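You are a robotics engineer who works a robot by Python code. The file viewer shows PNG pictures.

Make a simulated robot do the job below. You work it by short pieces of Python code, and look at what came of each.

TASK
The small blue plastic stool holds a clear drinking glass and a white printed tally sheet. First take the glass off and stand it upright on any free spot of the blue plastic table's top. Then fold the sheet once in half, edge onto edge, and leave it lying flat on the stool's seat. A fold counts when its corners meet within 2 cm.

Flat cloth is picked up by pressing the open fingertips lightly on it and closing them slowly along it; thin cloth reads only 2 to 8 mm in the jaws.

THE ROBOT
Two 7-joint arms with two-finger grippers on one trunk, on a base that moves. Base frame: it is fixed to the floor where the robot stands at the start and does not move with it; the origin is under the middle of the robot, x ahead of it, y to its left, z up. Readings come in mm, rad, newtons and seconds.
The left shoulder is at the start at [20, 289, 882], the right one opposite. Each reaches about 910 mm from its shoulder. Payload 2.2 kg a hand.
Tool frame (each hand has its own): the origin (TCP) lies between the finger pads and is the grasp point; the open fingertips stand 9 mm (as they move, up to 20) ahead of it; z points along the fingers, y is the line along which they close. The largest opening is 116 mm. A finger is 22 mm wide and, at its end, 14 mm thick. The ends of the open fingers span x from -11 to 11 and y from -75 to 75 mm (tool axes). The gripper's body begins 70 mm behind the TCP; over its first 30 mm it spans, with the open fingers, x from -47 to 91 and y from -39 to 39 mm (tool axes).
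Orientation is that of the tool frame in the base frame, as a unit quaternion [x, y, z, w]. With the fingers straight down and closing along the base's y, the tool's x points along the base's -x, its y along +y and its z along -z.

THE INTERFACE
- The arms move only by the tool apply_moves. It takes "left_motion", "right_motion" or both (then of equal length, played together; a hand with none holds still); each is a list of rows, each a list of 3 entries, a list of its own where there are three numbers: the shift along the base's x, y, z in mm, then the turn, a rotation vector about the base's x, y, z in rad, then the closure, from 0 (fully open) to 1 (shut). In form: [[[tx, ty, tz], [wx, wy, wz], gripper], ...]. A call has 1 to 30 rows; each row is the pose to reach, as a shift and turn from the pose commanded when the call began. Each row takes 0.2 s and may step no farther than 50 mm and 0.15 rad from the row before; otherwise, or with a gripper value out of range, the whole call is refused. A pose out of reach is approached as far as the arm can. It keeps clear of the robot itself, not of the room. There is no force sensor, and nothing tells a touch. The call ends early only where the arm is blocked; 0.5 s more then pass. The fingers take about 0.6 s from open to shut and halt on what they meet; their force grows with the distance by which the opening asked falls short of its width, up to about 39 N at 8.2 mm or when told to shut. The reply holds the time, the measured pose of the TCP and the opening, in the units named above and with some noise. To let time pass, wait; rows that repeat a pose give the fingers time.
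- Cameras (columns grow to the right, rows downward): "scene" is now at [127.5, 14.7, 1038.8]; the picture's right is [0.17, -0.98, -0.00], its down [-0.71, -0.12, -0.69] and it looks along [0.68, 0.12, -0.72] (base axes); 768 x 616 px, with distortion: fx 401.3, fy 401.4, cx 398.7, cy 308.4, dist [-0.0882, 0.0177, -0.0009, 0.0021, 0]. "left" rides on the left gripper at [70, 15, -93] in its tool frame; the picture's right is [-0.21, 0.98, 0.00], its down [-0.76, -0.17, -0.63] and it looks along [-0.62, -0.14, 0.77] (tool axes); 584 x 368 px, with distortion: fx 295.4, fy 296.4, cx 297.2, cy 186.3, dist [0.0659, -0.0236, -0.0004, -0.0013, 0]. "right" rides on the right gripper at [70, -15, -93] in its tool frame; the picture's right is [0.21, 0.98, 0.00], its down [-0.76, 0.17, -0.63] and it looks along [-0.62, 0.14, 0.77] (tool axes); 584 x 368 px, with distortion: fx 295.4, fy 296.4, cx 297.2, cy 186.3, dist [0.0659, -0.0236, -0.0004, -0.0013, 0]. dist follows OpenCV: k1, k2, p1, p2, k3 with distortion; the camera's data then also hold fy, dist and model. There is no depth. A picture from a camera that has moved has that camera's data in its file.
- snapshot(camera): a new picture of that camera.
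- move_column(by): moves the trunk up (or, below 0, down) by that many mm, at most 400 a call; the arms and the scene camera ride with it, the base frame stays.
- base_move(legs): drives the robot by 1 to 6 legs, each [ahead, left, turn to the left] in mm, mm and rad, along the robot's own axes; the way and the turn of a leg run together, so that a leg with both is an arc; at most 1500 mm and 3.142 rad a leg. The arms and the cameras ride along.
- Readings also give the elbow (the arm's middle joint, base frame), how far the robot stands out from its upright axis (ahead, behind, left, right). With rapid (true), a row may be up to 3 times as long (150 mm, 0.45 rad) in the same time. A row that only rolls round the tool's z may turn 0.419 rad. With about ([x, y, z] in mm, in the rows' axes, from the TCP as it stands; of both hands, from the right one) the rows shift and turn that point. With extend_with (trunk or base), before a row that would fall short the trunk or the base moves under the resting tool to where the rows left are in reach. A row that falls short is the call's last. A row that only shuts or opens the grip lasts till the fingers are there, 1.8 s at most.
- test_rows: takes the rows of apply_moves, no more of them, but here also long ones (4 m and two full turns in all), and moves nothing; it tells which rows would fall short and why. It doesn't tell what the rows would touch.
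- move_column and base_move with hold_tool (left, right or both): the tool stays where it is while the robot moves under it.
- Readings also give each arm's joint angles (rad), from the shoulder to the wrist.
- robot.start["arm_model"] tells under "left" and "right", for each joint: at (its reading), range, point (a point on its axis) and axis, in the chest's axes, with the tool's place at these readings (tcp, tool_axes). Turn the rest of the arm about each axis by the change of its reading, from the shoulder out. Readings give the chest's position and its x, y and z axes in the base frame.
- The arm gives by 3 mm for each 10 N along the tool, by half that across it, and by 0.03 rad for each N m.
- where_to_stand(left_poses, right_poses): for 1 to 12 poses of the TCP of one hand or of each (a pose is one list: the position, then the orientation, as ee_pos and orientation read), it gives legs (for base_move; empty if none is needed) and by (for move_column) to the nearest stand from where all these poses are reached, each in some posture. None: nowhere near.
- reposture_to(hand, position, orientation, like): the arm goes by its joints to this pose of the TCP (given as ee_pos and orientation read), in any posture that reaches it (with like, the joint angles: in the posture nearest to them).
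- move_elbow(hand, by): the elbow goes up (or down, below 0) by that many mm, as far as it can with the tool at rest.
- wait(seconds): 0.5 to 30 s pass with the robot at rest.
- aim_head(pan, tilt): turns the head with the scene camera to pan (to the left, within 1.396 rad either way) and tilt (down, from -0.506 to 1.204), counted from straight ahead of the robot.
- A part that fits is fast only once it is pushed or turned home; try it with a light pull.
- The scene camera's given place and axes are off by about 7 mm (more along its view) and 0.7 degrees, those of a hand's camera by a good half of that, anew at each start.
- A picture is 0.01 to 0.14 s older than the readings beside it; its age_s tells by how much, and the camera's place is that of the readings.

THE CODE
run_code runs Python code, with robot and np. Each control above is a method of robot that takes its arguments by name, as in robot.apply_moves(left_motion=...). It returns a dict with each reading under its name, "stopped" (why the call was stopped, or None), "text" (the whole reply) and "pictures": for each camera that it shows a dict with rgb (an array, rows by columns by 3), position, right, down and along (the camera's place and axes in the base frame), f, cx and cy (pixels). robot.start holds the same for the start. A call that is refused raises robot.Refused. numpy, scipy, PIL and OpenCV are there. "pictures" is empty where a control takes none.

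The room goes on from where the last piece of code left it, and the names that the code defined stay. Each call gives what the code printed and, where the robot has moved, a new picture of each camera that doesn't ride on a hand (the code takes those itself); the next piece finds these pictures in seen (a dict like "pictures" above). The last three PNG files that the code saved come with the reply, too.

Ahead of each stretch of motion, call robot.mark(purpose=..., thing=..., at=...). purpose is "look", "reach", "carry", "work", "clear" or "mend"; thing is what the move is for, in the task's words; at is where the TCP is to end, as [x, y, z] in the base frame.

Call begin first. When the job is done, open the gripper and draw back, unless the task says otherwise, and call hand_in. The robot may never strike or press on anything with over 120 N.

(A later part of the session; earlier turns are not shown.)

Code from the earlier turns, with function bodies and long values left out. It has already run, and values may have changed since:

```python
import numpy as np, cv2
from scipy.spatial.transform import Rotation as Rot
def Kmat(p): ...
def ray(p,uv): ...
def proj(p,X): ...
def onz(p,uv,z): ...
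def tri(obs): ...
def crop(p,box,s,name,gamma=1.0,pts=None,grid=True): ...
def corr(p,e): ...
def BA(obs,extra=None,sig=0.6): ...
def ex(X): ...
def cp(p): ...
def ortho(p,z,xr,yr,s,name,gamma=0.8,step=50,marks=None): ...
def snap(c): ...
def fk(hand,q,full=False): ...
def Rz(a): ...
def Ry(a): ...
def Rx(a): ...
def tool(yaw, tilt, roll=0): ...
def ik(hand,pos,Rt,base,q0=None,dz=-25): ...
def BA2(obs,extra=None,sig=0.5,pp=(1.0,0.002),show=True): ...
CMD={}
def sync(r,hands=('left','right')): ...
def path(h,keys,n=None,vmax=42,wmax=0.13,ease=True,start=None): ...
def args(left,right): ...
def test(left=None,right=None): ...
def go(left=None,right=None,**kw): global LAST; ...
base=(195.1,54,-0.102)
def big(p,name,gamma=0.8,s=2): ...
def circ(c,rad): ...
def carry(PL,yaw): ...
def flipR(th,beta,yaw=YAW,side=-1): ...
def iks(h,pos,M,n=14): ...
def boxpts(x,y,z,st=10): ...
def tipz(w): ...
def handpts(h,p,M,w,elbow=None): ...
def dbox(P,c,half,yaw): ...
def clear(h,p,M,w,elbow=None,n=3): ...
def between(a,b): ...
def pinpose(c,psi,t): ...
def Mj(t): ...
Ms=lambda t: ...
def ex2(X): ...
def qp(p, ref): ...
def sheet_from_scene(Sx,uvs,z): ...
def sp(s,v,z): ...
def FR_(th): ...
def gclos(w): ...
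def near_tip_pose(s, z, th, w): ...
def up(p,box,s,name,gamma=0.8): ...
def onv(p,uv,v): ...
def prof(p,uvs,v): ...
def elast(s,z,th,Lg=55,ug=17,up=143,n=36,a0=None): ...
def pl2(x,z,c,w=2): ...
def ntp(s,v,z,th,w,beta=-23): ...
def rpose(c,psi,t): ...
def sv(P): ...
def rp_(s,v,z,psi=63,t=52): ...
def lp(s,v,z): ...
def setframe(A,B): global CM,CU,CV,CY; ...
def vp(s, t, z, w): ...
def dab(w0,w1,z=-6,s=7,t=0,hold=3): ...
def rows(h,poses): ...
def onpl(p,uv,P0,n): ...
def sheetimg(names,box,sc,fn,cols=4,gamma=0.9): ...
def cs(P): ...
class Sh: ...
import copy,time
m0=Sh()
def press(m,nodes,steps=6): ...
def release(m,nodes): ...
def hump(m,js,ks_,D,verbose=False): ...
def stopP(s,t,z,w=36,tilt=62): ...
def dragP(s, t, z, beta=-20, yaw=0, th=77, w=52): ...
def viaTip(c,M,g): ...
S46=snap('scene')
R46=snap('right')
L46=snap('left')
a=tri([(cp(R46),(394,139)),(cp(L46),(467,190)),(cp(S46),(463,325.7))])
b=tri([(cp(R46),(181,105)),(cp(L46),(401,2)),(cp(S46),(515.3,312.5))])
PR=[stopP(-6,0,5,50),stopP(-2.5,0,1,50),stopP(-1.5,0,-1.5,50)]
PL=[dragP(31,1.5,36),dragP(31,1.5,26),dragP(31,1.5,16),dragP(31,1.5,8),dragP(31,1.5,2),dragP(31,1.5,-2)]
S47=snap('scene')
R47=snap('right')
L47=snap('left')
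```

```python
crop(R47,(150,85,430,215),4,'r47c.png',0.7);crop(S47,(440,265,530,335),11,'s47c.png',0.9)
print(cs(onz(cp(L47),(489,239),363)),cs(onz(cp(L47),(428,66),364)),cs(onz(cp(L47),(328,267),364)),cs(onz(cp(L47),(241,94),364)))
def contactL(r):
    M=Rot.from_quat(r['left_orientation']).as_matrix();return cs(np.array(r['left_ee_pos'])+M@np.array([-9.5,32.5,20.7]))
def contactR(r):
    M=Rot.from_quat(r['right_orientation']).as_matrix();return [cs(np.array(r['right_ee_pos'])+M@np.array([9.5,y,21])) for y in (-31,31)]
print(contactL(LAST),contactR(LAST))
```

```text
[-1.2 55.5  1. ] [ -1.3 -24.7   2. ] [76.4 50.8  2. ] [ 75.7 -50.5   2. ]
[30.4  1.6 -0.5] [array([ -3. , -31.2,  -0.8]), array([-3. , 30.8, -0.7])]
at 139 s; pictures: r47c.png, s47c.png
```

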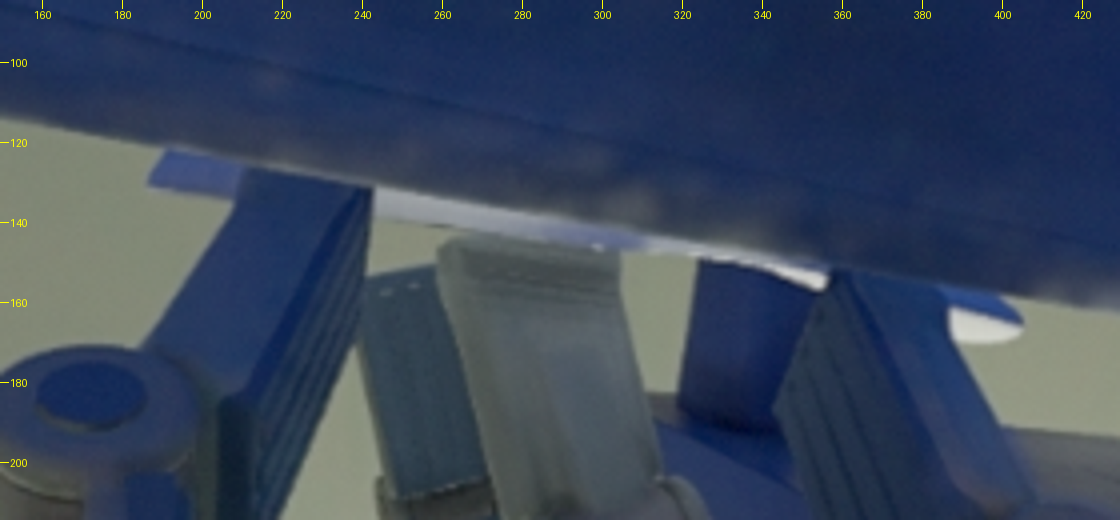

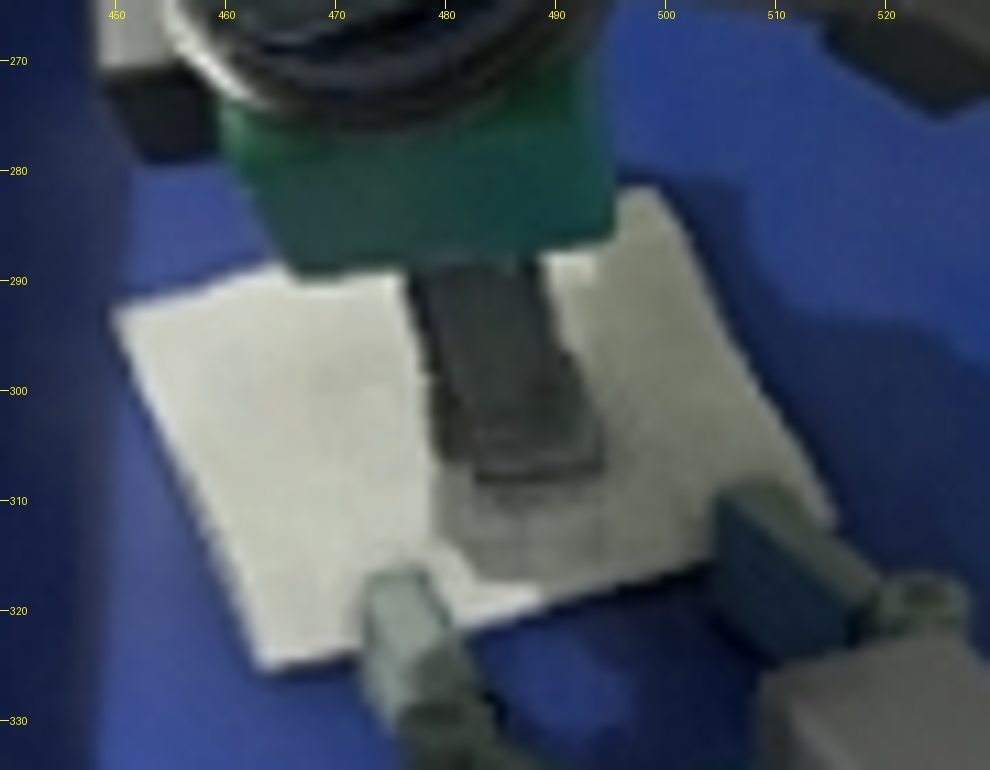

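```python
r=go([dragP(28.5,1.5,-2),dragP(26,1.5,-2),dragP(24,1.5,-2)],None)
S48=snap('scene');R48=snap('right');L48=snap('left')
print(contactL(LAST),contactR(LAST))
big(L48,'l48.png',1.0);crop(R48,(150,85,430,215),4,'r48c.png',0.7);crop(S48,(440,265,530,335),11,'s48c.png',0.9)
```

```text
t 139.9 stopped None trunk [-11.0, 479.0]
left [747.6, -107.1, 388.5] err [ 0.5 -1.3 -0.9] rot err deg [ 0.6  0.1 -0.5] open 51.5 q [1.152, -0.134, 1.293, 0.826, 1.306, 0.738, -0.408] elbow [554.9, 228.5, 715.7]
right [681.1, -116.2, 379.4] err [-1.5 -0.6  0.7] rot err deg [ 0.1 -0.3 -0. ] open 49.8 q [1.457, -0.173, 0.115, 1.656, -0.12, 1.267, -0.178] elbow [535.5, -207.0, 798.1]
["left joints allow a turn about the tool's z of: [2.618, -3.665]"]
[24.3  0.7 -2.8] [array([ -3. , -31.2,  -0.8]), array([-3. , 30.8, -0.7])]
at 140 s; pictures: scene, l48.png, r48c.png, s48c.png
```

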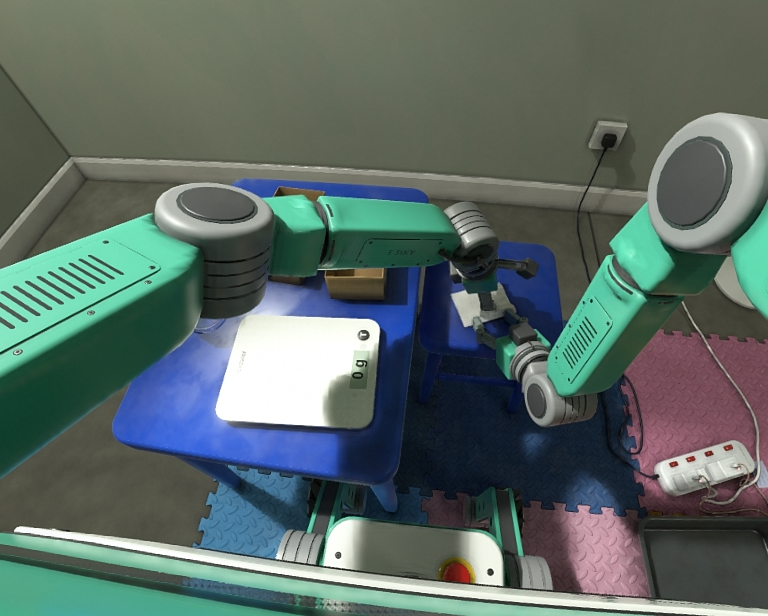

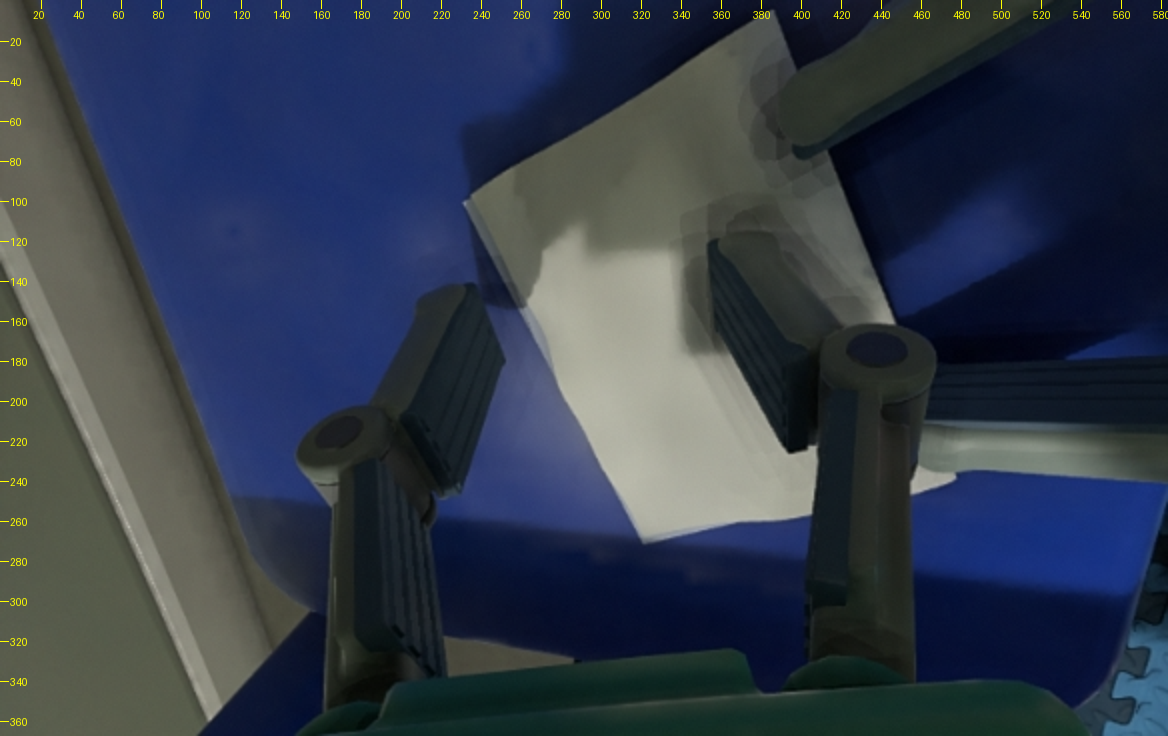

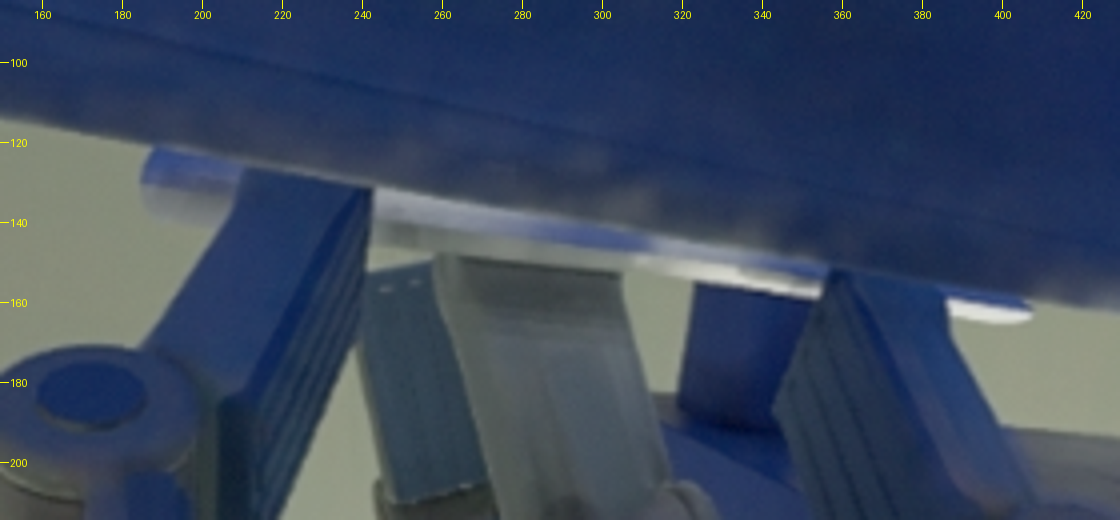

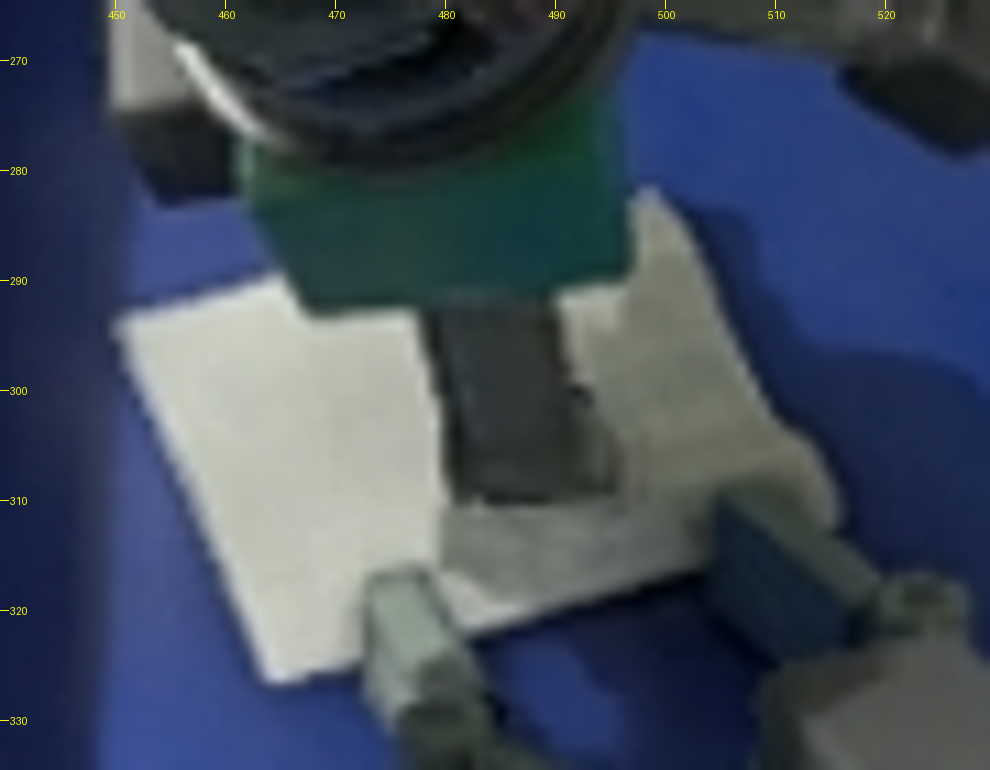

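```python
r=go([dragP(21.5,1.5,-2.3),dragP(19,1.5,-2.5),dragP(16,1.5,-2.5)],None)
S49=snap('scene');R49=snap('right');L49=snap('left')
print(contactL(LAST),contactR(LAST))
big(L49,'l49.png',1.0);crop(R49,(150,85,430,215),4,'r49c.png',0.7);crop(S49,(440,265,530,335),11,'s49c.png',0.9)
```

```text
t 140.8 stopped None trunk [-11.0, 479.0]
left [739.6, -108.6, 390.0] err [ 0.3 -0.7  1.1] rot err deg [ 0.6  0.1 -0.4] open 51.5 q [1.155, -0.129, 1.283, 0.859, 1.283, 0.74, -0.365] elbow [556.1, 227.2, 720.7]
right [681.1, -116.2, 379.4] err [-1.5 -0.6  0.7] rot err deg [ 0.1 -0.3 -0. ] open 49.8 q [1.457, -0.173, 0.115, 1.656, -0.12, 1.267, -0.178] elbow [535.5, -207.0, 798.1]
["left joints allow a turn about the tool's z of: [2.618, -3.665]"]
[16.2  1.2 -1.3] [array([ -3. , -31.2,  -0.8]), array([-3. , 30.8, -0.7])]
at 141 s; pictures: scene, l49.png, r49c.png, s49c.png
```

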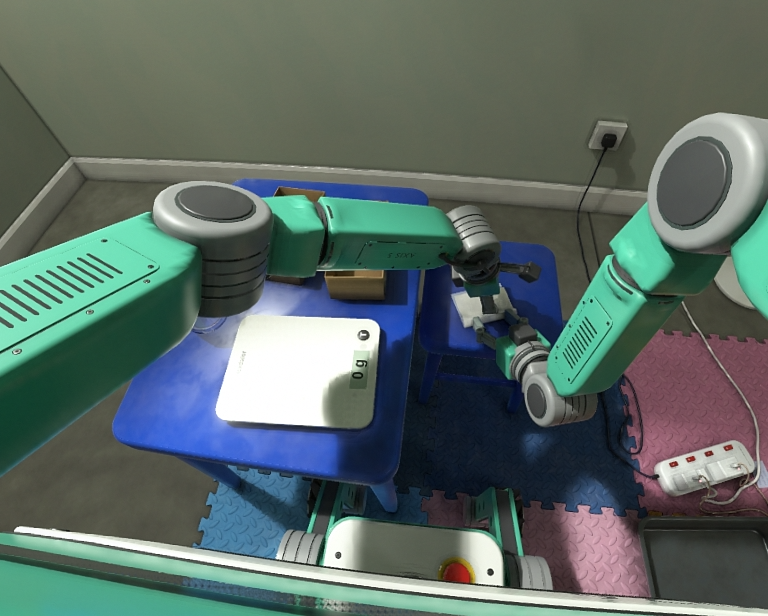

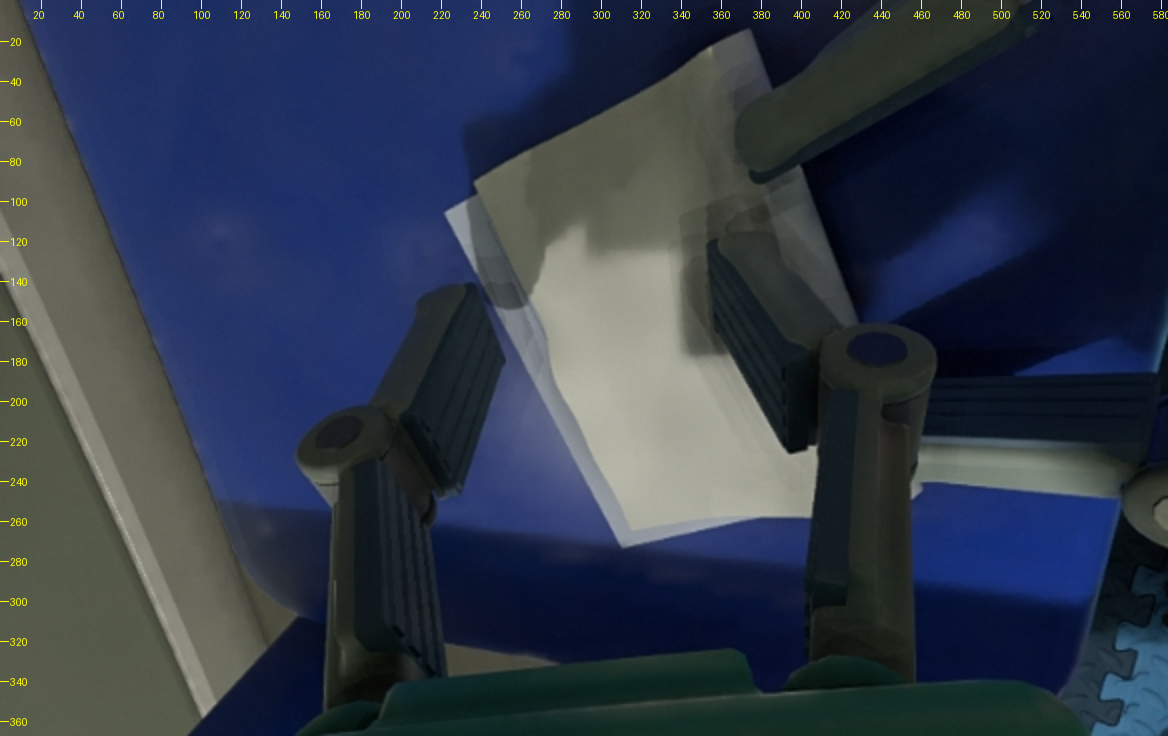

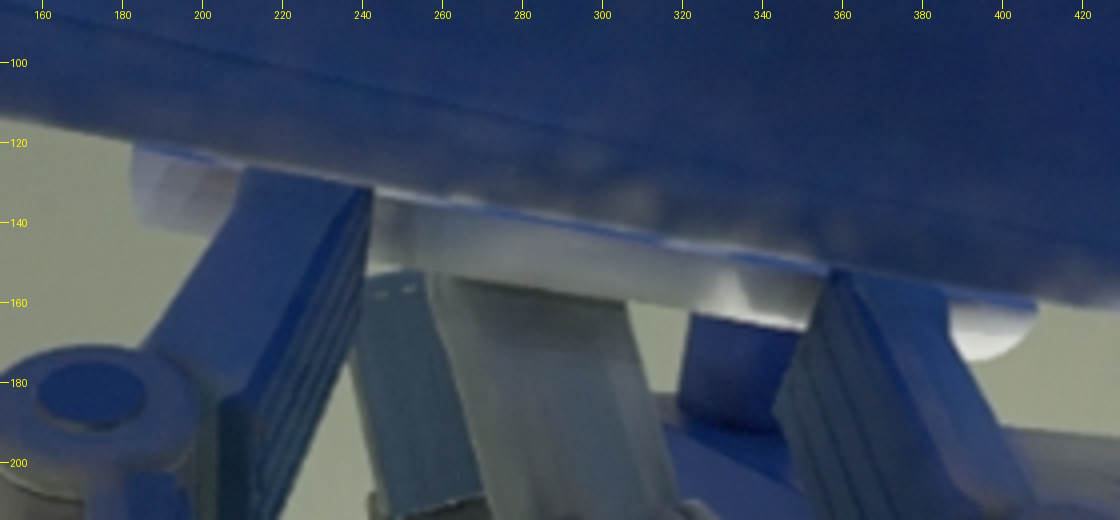

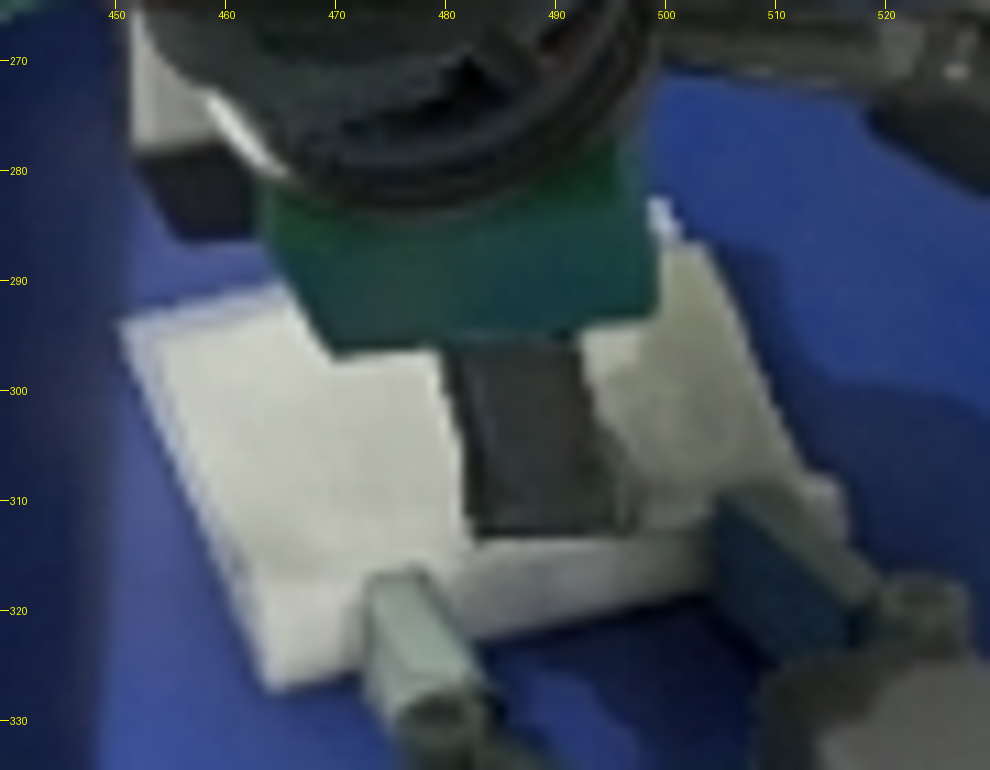

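```python
for n,uv in (('low R',(221.5,105.5)),('top R',(236.5,90.5)),('low L',(310.5,273)),('top L',(315.5,264.5)),('crease R',(374,14)),('crease L',(461,244))):
    print(n,cs(onz(cp(L49),uv,363.5)))
for uv in [(186,142),(250,153),(300,159),(345,166),(394,174)]:
    print(uv,cs(onpl(cp(R49),uv,CM+6*CU,CU)))
```

```text
low R [ 73.9 -50.6   1.5]
top R [ 62.7 -53.1   1.5]
low L [73.6 52.5  1.5]
top L [68.1 48.   1.5]
crease R [ -4.8 -51.2   1.5]
crease L [-5.1 54.7  1.5]
(186, 142) [  6.  -51.6  12.9]
(250, 153) [  6.  -22.3  12.6]
(300, 159) [ 6.   1.9 11.1]
(345, 166) [ 6.  24.9 10.5]
(394, 174) [ 6.  50.8 10.1]
at 141 s; pictures: none, as the robot has not moved
```

```python
PL=[dragP(14,1.5,-2.5),dragP(14,1.5,-2.5),dragP(16,1.5,3),dragP(19,1.5,12),dragP(21,1.5,26),dragP(22,3,42),dragP(22,5,52)]
PR=[CMD['right']]*3+[stopP(-4,0,1,50),stopP(-10,0,6,50),stopP(-17,0,12,50),stopP(-22,0,16,50)]
r=go(PL,PR)
S50=snap('scene');R50=snap('right');L50=snap('left')
big(L50,'l50.png',1.0);crop(R50,(150,65,430,195),4,'r50c.png',0.7);crop(S50,(440,265,530,335),11,'s50c.png',0.9)
```

```text
t 142.8 stopped None trunk [-11.0, 479.0]
left [743.9, -105.8, 444.0] err [-0.3 -2.9  0.6] rot err deg [ 0.6  0.1 -0.4] open 51.5 q [1.262, -0.054, 1.311, 1.045, 1.276, 0.822, -0.276] elbow [574.5, 250.0, 749.2]
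right [662.3, -120.1, 395.7] err [-0.5  0.7 -0.5] rot err deg [ 0.2 -0.1  0. ] open 49.7 q [1.51, -0.168, 0.12, 1.775, -0.12, 1.33, -0.182] elbow [541.5, -209.8, 812.8]
["left joints allow a turn about the tool's z of: [2.618, -3.665]", "right joints allow a turn about the tool's z of: [5.585, -2.967]"]
at 143 s; pictures: scene, l50.png, r50c.png, s50c.png
```

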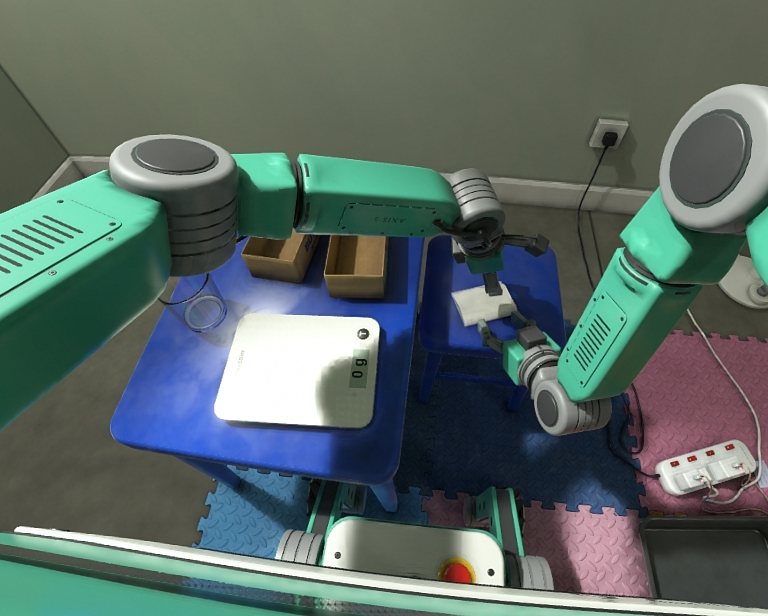

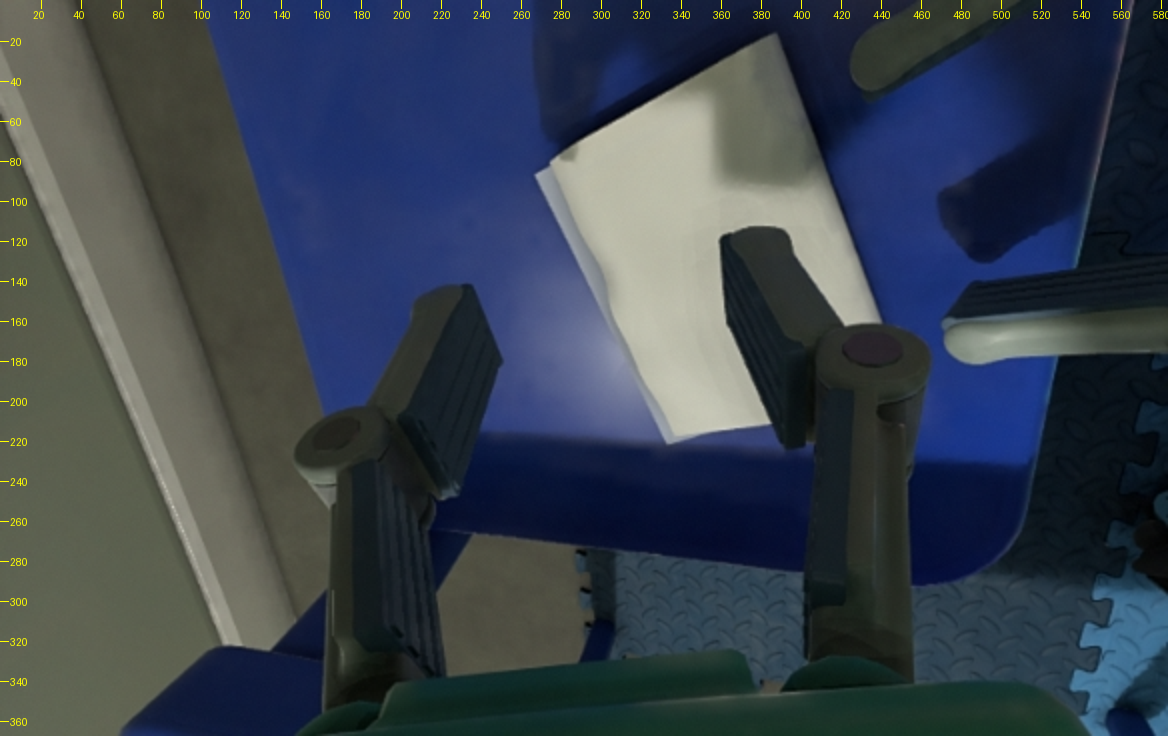

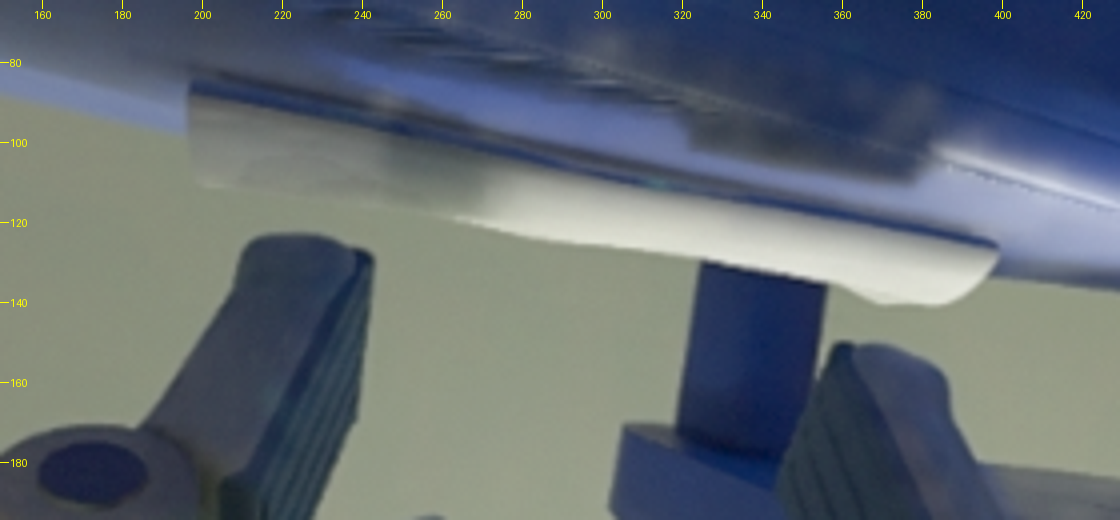

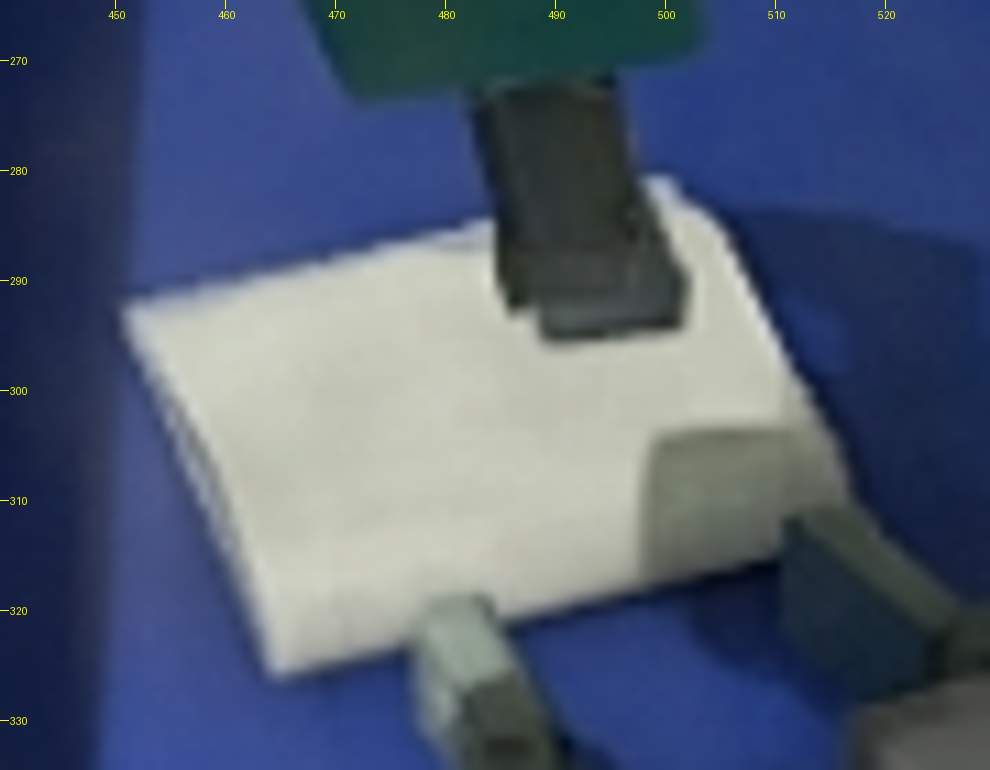

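```python
crop(L50,(250,5,450,230),4,'l50c.png',0.8)
P={}
for n,uv in (('low R',(266.5,86.5)),('top R',(274,79.5)),('low L',(332.5,221.5)),('top L',(337,217.5)),('crease R',(387,16))):
    P[n]=cs(onz(cp(L50),uv,363.5));print(n,P[n])
print('gap R',np.linalg.norm(P['low R']-P['top R']),'gap L',np.linalg.norm(P['low L']-P['top L']))
print('top R',cs(tri([(cp(L50),(274,79.5)),(cp(S50),(503.5,283.5))])[0]),'low R',cs(tri([(cp(L50),(266.5,86.5)),(cp(S50),(500.5,280.8))])[0]))
print(cs(cp(R50)['position']))
for s_ in (8,15,25):
    print(s_,[cs(onpl(cp(R50),uv,CM+s_*CU,CU)) for uv in [(201,111),(250,117),(290,125),(340,132),(382,141)]])
print('crease',[cs(onpl(cp(R50),uv,CM-4*CU,CU)) for uv in [(197,87),(300,109),(399,126)]])
```

```text
low R [ 75.  -51.2   1.5]
top R [ 68.3 -52.6   1.5]
low L [74.5 52.5  1.5]
top L [70.  50.5  1.5]
crease R [ -4.3 -51.3   1.5]
gap R 6.867642486558582 gap L 4.920567881341382
top R [ 64.7 -52.7   7.5] low R [ 72.8 -51.1   5.4]
[-155.5  -18.    13.9]
8 [array([  8. , -51.5,  13.1]), array([  8. , -26.6,  11.2]), array([ 8. , -5. , 11.2]), array([ 8. , 23. ,  9.7]), array([ 8. , 47.8, 10.2])]
15 [array([ 15. , -53. ,  13.1]), array([ 15. , -27. ,  11.1]), array([15. , -4.4, 11.1]), array([15. , 24.8,  9.5]), array([15. , 50.7, 10. ])]
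25 [array([ 25. , -55. ,  13.1]), array([ 25. , -27.5,  10.9]), array([25. , -3.6, 10.9]), array([25. , 27.3,  9.3]), array([25. , 54.7,  9.8])]
crease [array([ -4. , -52.1,   2.8]), array([-4. , -2.4,  2.8]), array([-4. , 50. ,  1.4])]
at 143 s; pictures: l50c.png
```

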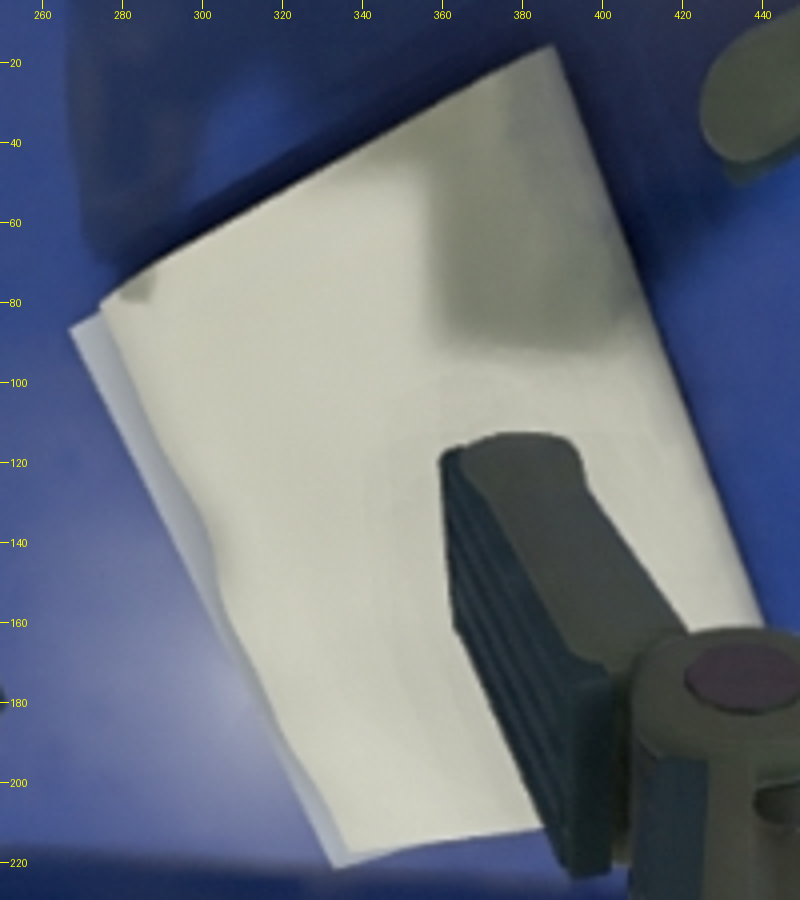

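```python
m1=hump(copy.deepcopy(m0),[4],(2,3),11);m1.rep('after push')
for js in ([2,6],[1,2],list(range(9))):
    m2=copy.deepcopy(m1);nd=[m2.ix(m2.c-1,j) for j in js];press(m2,nd);release(m2,nd);m2.rep('pressed at %s'%js)
```

```text
after push gaps [3.1 3.6 3.9] maxz 9.8 rest [0, 0, 55, 140, 14, 0]
pressed at [2, 6] gaps [3.  3.3 3.6] maxz 9.8 rest [0, 0, 53, 140, 14, 0]
pressed at [1, 2] gaps [3.  3.5 3.9] maxz 9.7 rest [0, 0, 54, 140, 14, 0]
pressed at [0, 1, 2, 3, 4, 5, 6, 7, 8] gaps [2.3 2.4 2.4] maxz 9.3 rest [0, 0, 43, 140, 14, 0]
at 143 s; pictures: none, as the robot has not moved
```

```python
p0,M0,g0=CMD['left'];pr,Mr,gr=CMD['right']
PL=path('left',[(np.array([728,-70,505.]),M0,0.35),(np.array([690,-5,565.]),M0,0.1),(np.array([635,90,605.]),M0,0.)],n=10)
PR=path('right',[(pr+np.array([-25,-20,30]),Mr,0.3),(pr+np.array([-70,-110,95]),Mr,0.)],n=len(PL))
test(PL,PR)
ql=np.array(LAST['left_joint angles']);qr=np.array(LAST['right_joint angles']);ok=[]
for a,b in zip(PL,PR):
    ql,_,el=ik('left',a[0],a[1],base,ql,dz=-14);qr,_,er=ik('right',b[0],b[1],base,qr,dz=-14)
    c=(clear('left',a[0],a[1],114*(1-a[2]),el,1)[0],clear('right',b[0],b[1],114*(1-b[2]),er,1)[0],between((a[0],a[1],114*(1-a[2]),el),(b[0],b[1],114*(1-b[2]),er))[0]);print(c);ok.append(min(x[0] for x in c))
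if min(ok)>=15 and 'every row is in reach' in robot.test_rows(**args(PL,PR))['text']:
    robot.mark(purpose='clear',thing='white printed tally sheet',at=[float(x) for x in PL[-1][0]])
    r=go(PL,PR)
    S51=snap('scene');crop(S51,(440,265,530,335),11,'s51c.png',0.9)
```

```text
every row is in reach
((58, 'body', 'table'), (21, 'fing', 'seat'), (44, 'fing', 'fing'))
((70, 'body', 'table'), (32, 'fing', 'seat'), (54, 'fing', 'fing'))
((80, 'fing', 'table'), (44, 'fing', 'seat'), (66, 'fing', 'fing'))
((72, 'fing', 'table'), (56, 'fing', 'seat'), (80, 'fing', 'fing'))
((71, 'fing', 'table'), (68, 'fing', 'seat'), (101, 'fing', 'fing'))
((78, 'fing', 'table'), (79, 'fing', 'seat'), (126, 'fing', 'fing'))
((72, 'fing', 'box1'), (90, 'fing', 'seat'), (157, 'fing', 'fing'))
((72, 'fing', 'box1'), (100, 'fing', 'seat'), (189, 'fing', 'fing'))
((78, 'fing', 'box1'), (111, 'fing', 'seat'), (219, 'fing', 'fing'))
((83, 'fing', 'box1'), (120, 'fing', 'seat'), (244, 'fing', 'fing'))
t 145.2 stopped None trunk [-11.0, 479.0]
left [637.4, 87.9, 602.9] err [ 2.4 -2.1 -2.1] rot err deg [ 0.2  0.3 -0.3] open 112.7 q [1.583, 0.606, 1.326, 2.108, 1.19, 1.03, 0.099] elbow [574.3, 490.8, 859.3]
right [591.8, -229.3, 490.0] err [-1.   1.5 -1.2] rot err deg [0.2 0.1 0.2] open 114.6 q [1.731, -0.012, -0.061, 2.22, -0.349, 1.566, -0.113] elbow [544.2, -271.6, 890.4]
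["left joints allow a turn about the tool's z of: [6.109, -3.491]", "right joints allow a turn about the tool's z of: [5.236, -3.316]"]
at 145 s; pictures: scene, s51c.png
```

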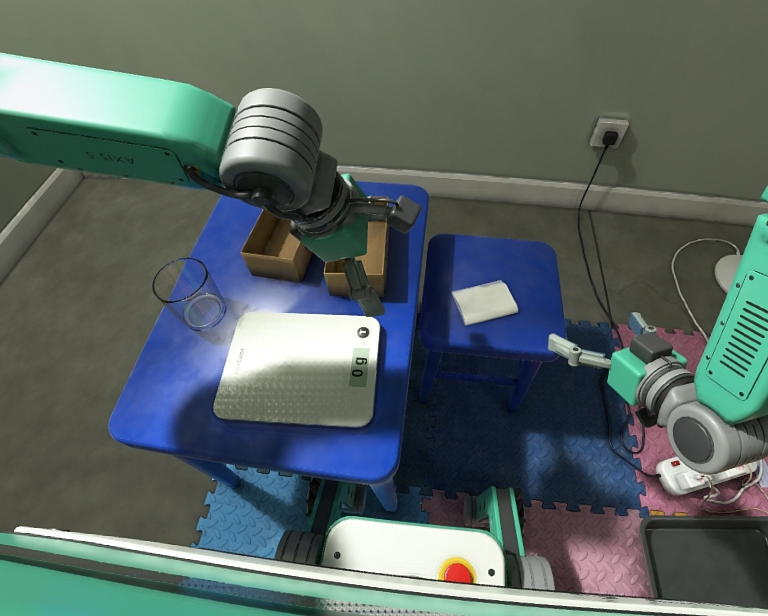

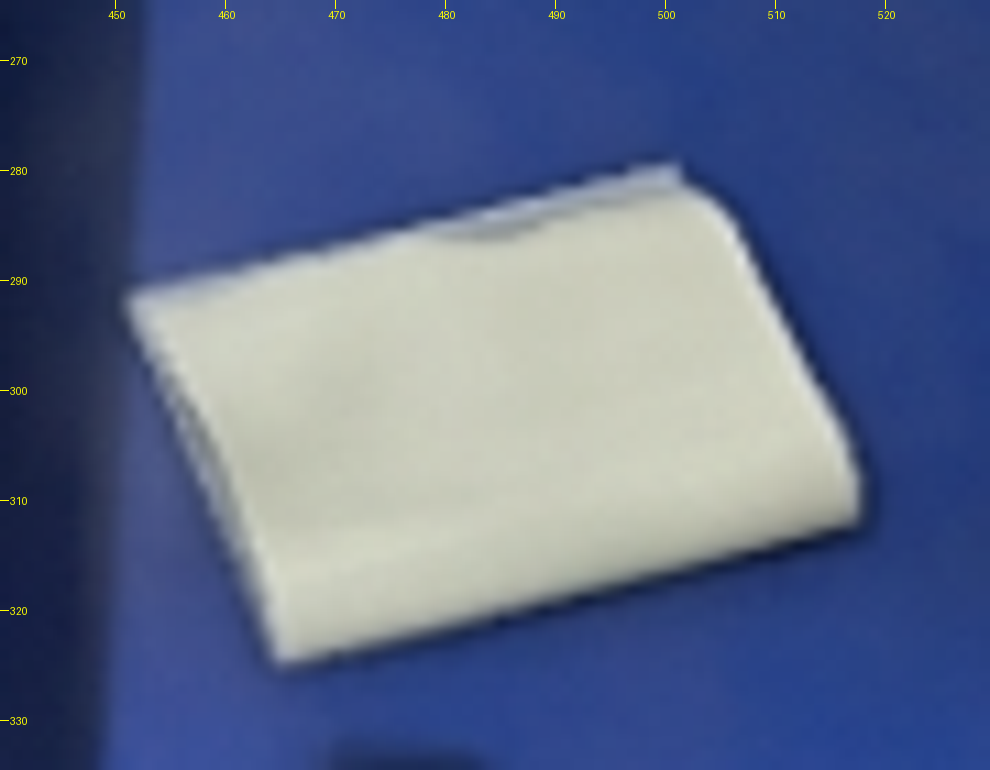

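```python
robot.wait(seconds=4)
S52=snap('scene');crop(S52,(440,265,530,335),11,'s52c.png',0.9);crop(S52,(130,230,260,350),6,'s52g.png',0.9)
d=np.abs(S52['rgb'][270:330,445:525].astype(int)-S51['rgb'][270:330,445:525].astype(int));print(d.mean(),np.percentile(d,99))
```

```text
0.8959722222222222 3.0
at 149 s; pictures: scene, s52c.png, s52g.png
```

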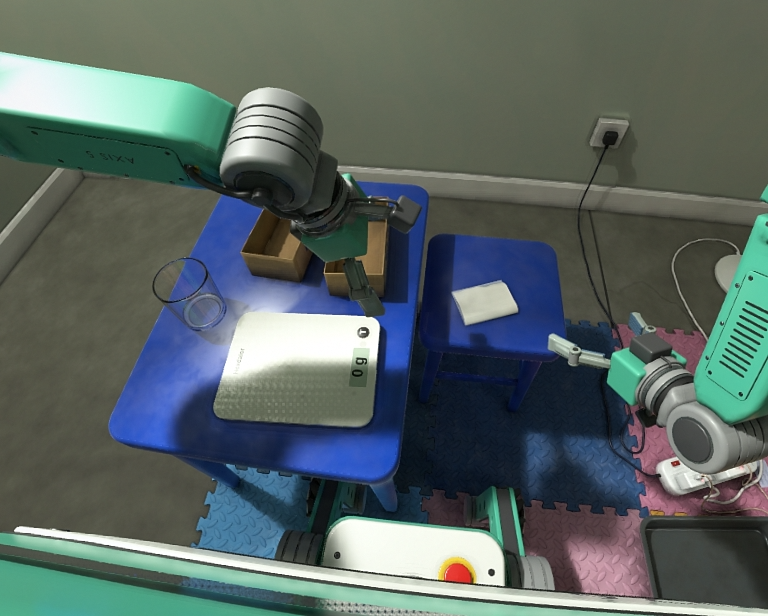

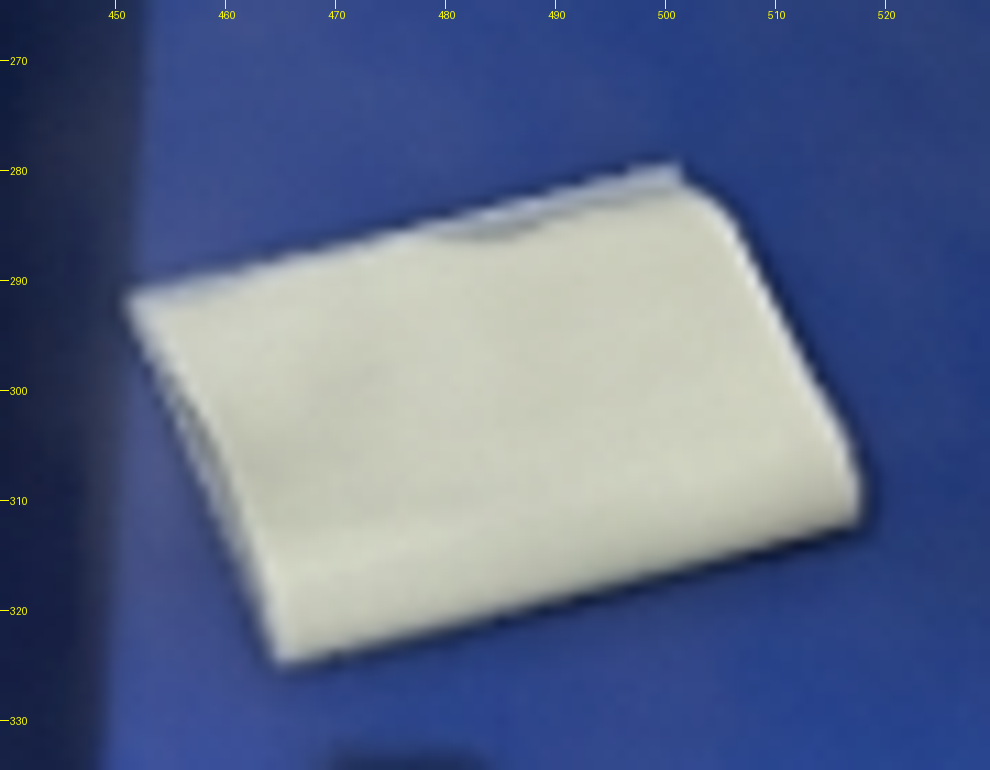

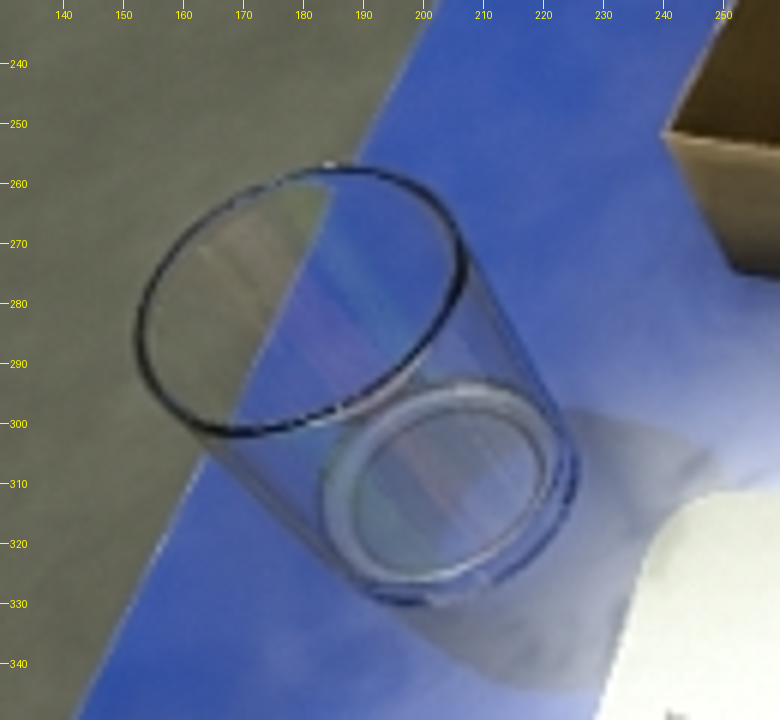

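Request:
hand_in()

```text
Handed in.
```

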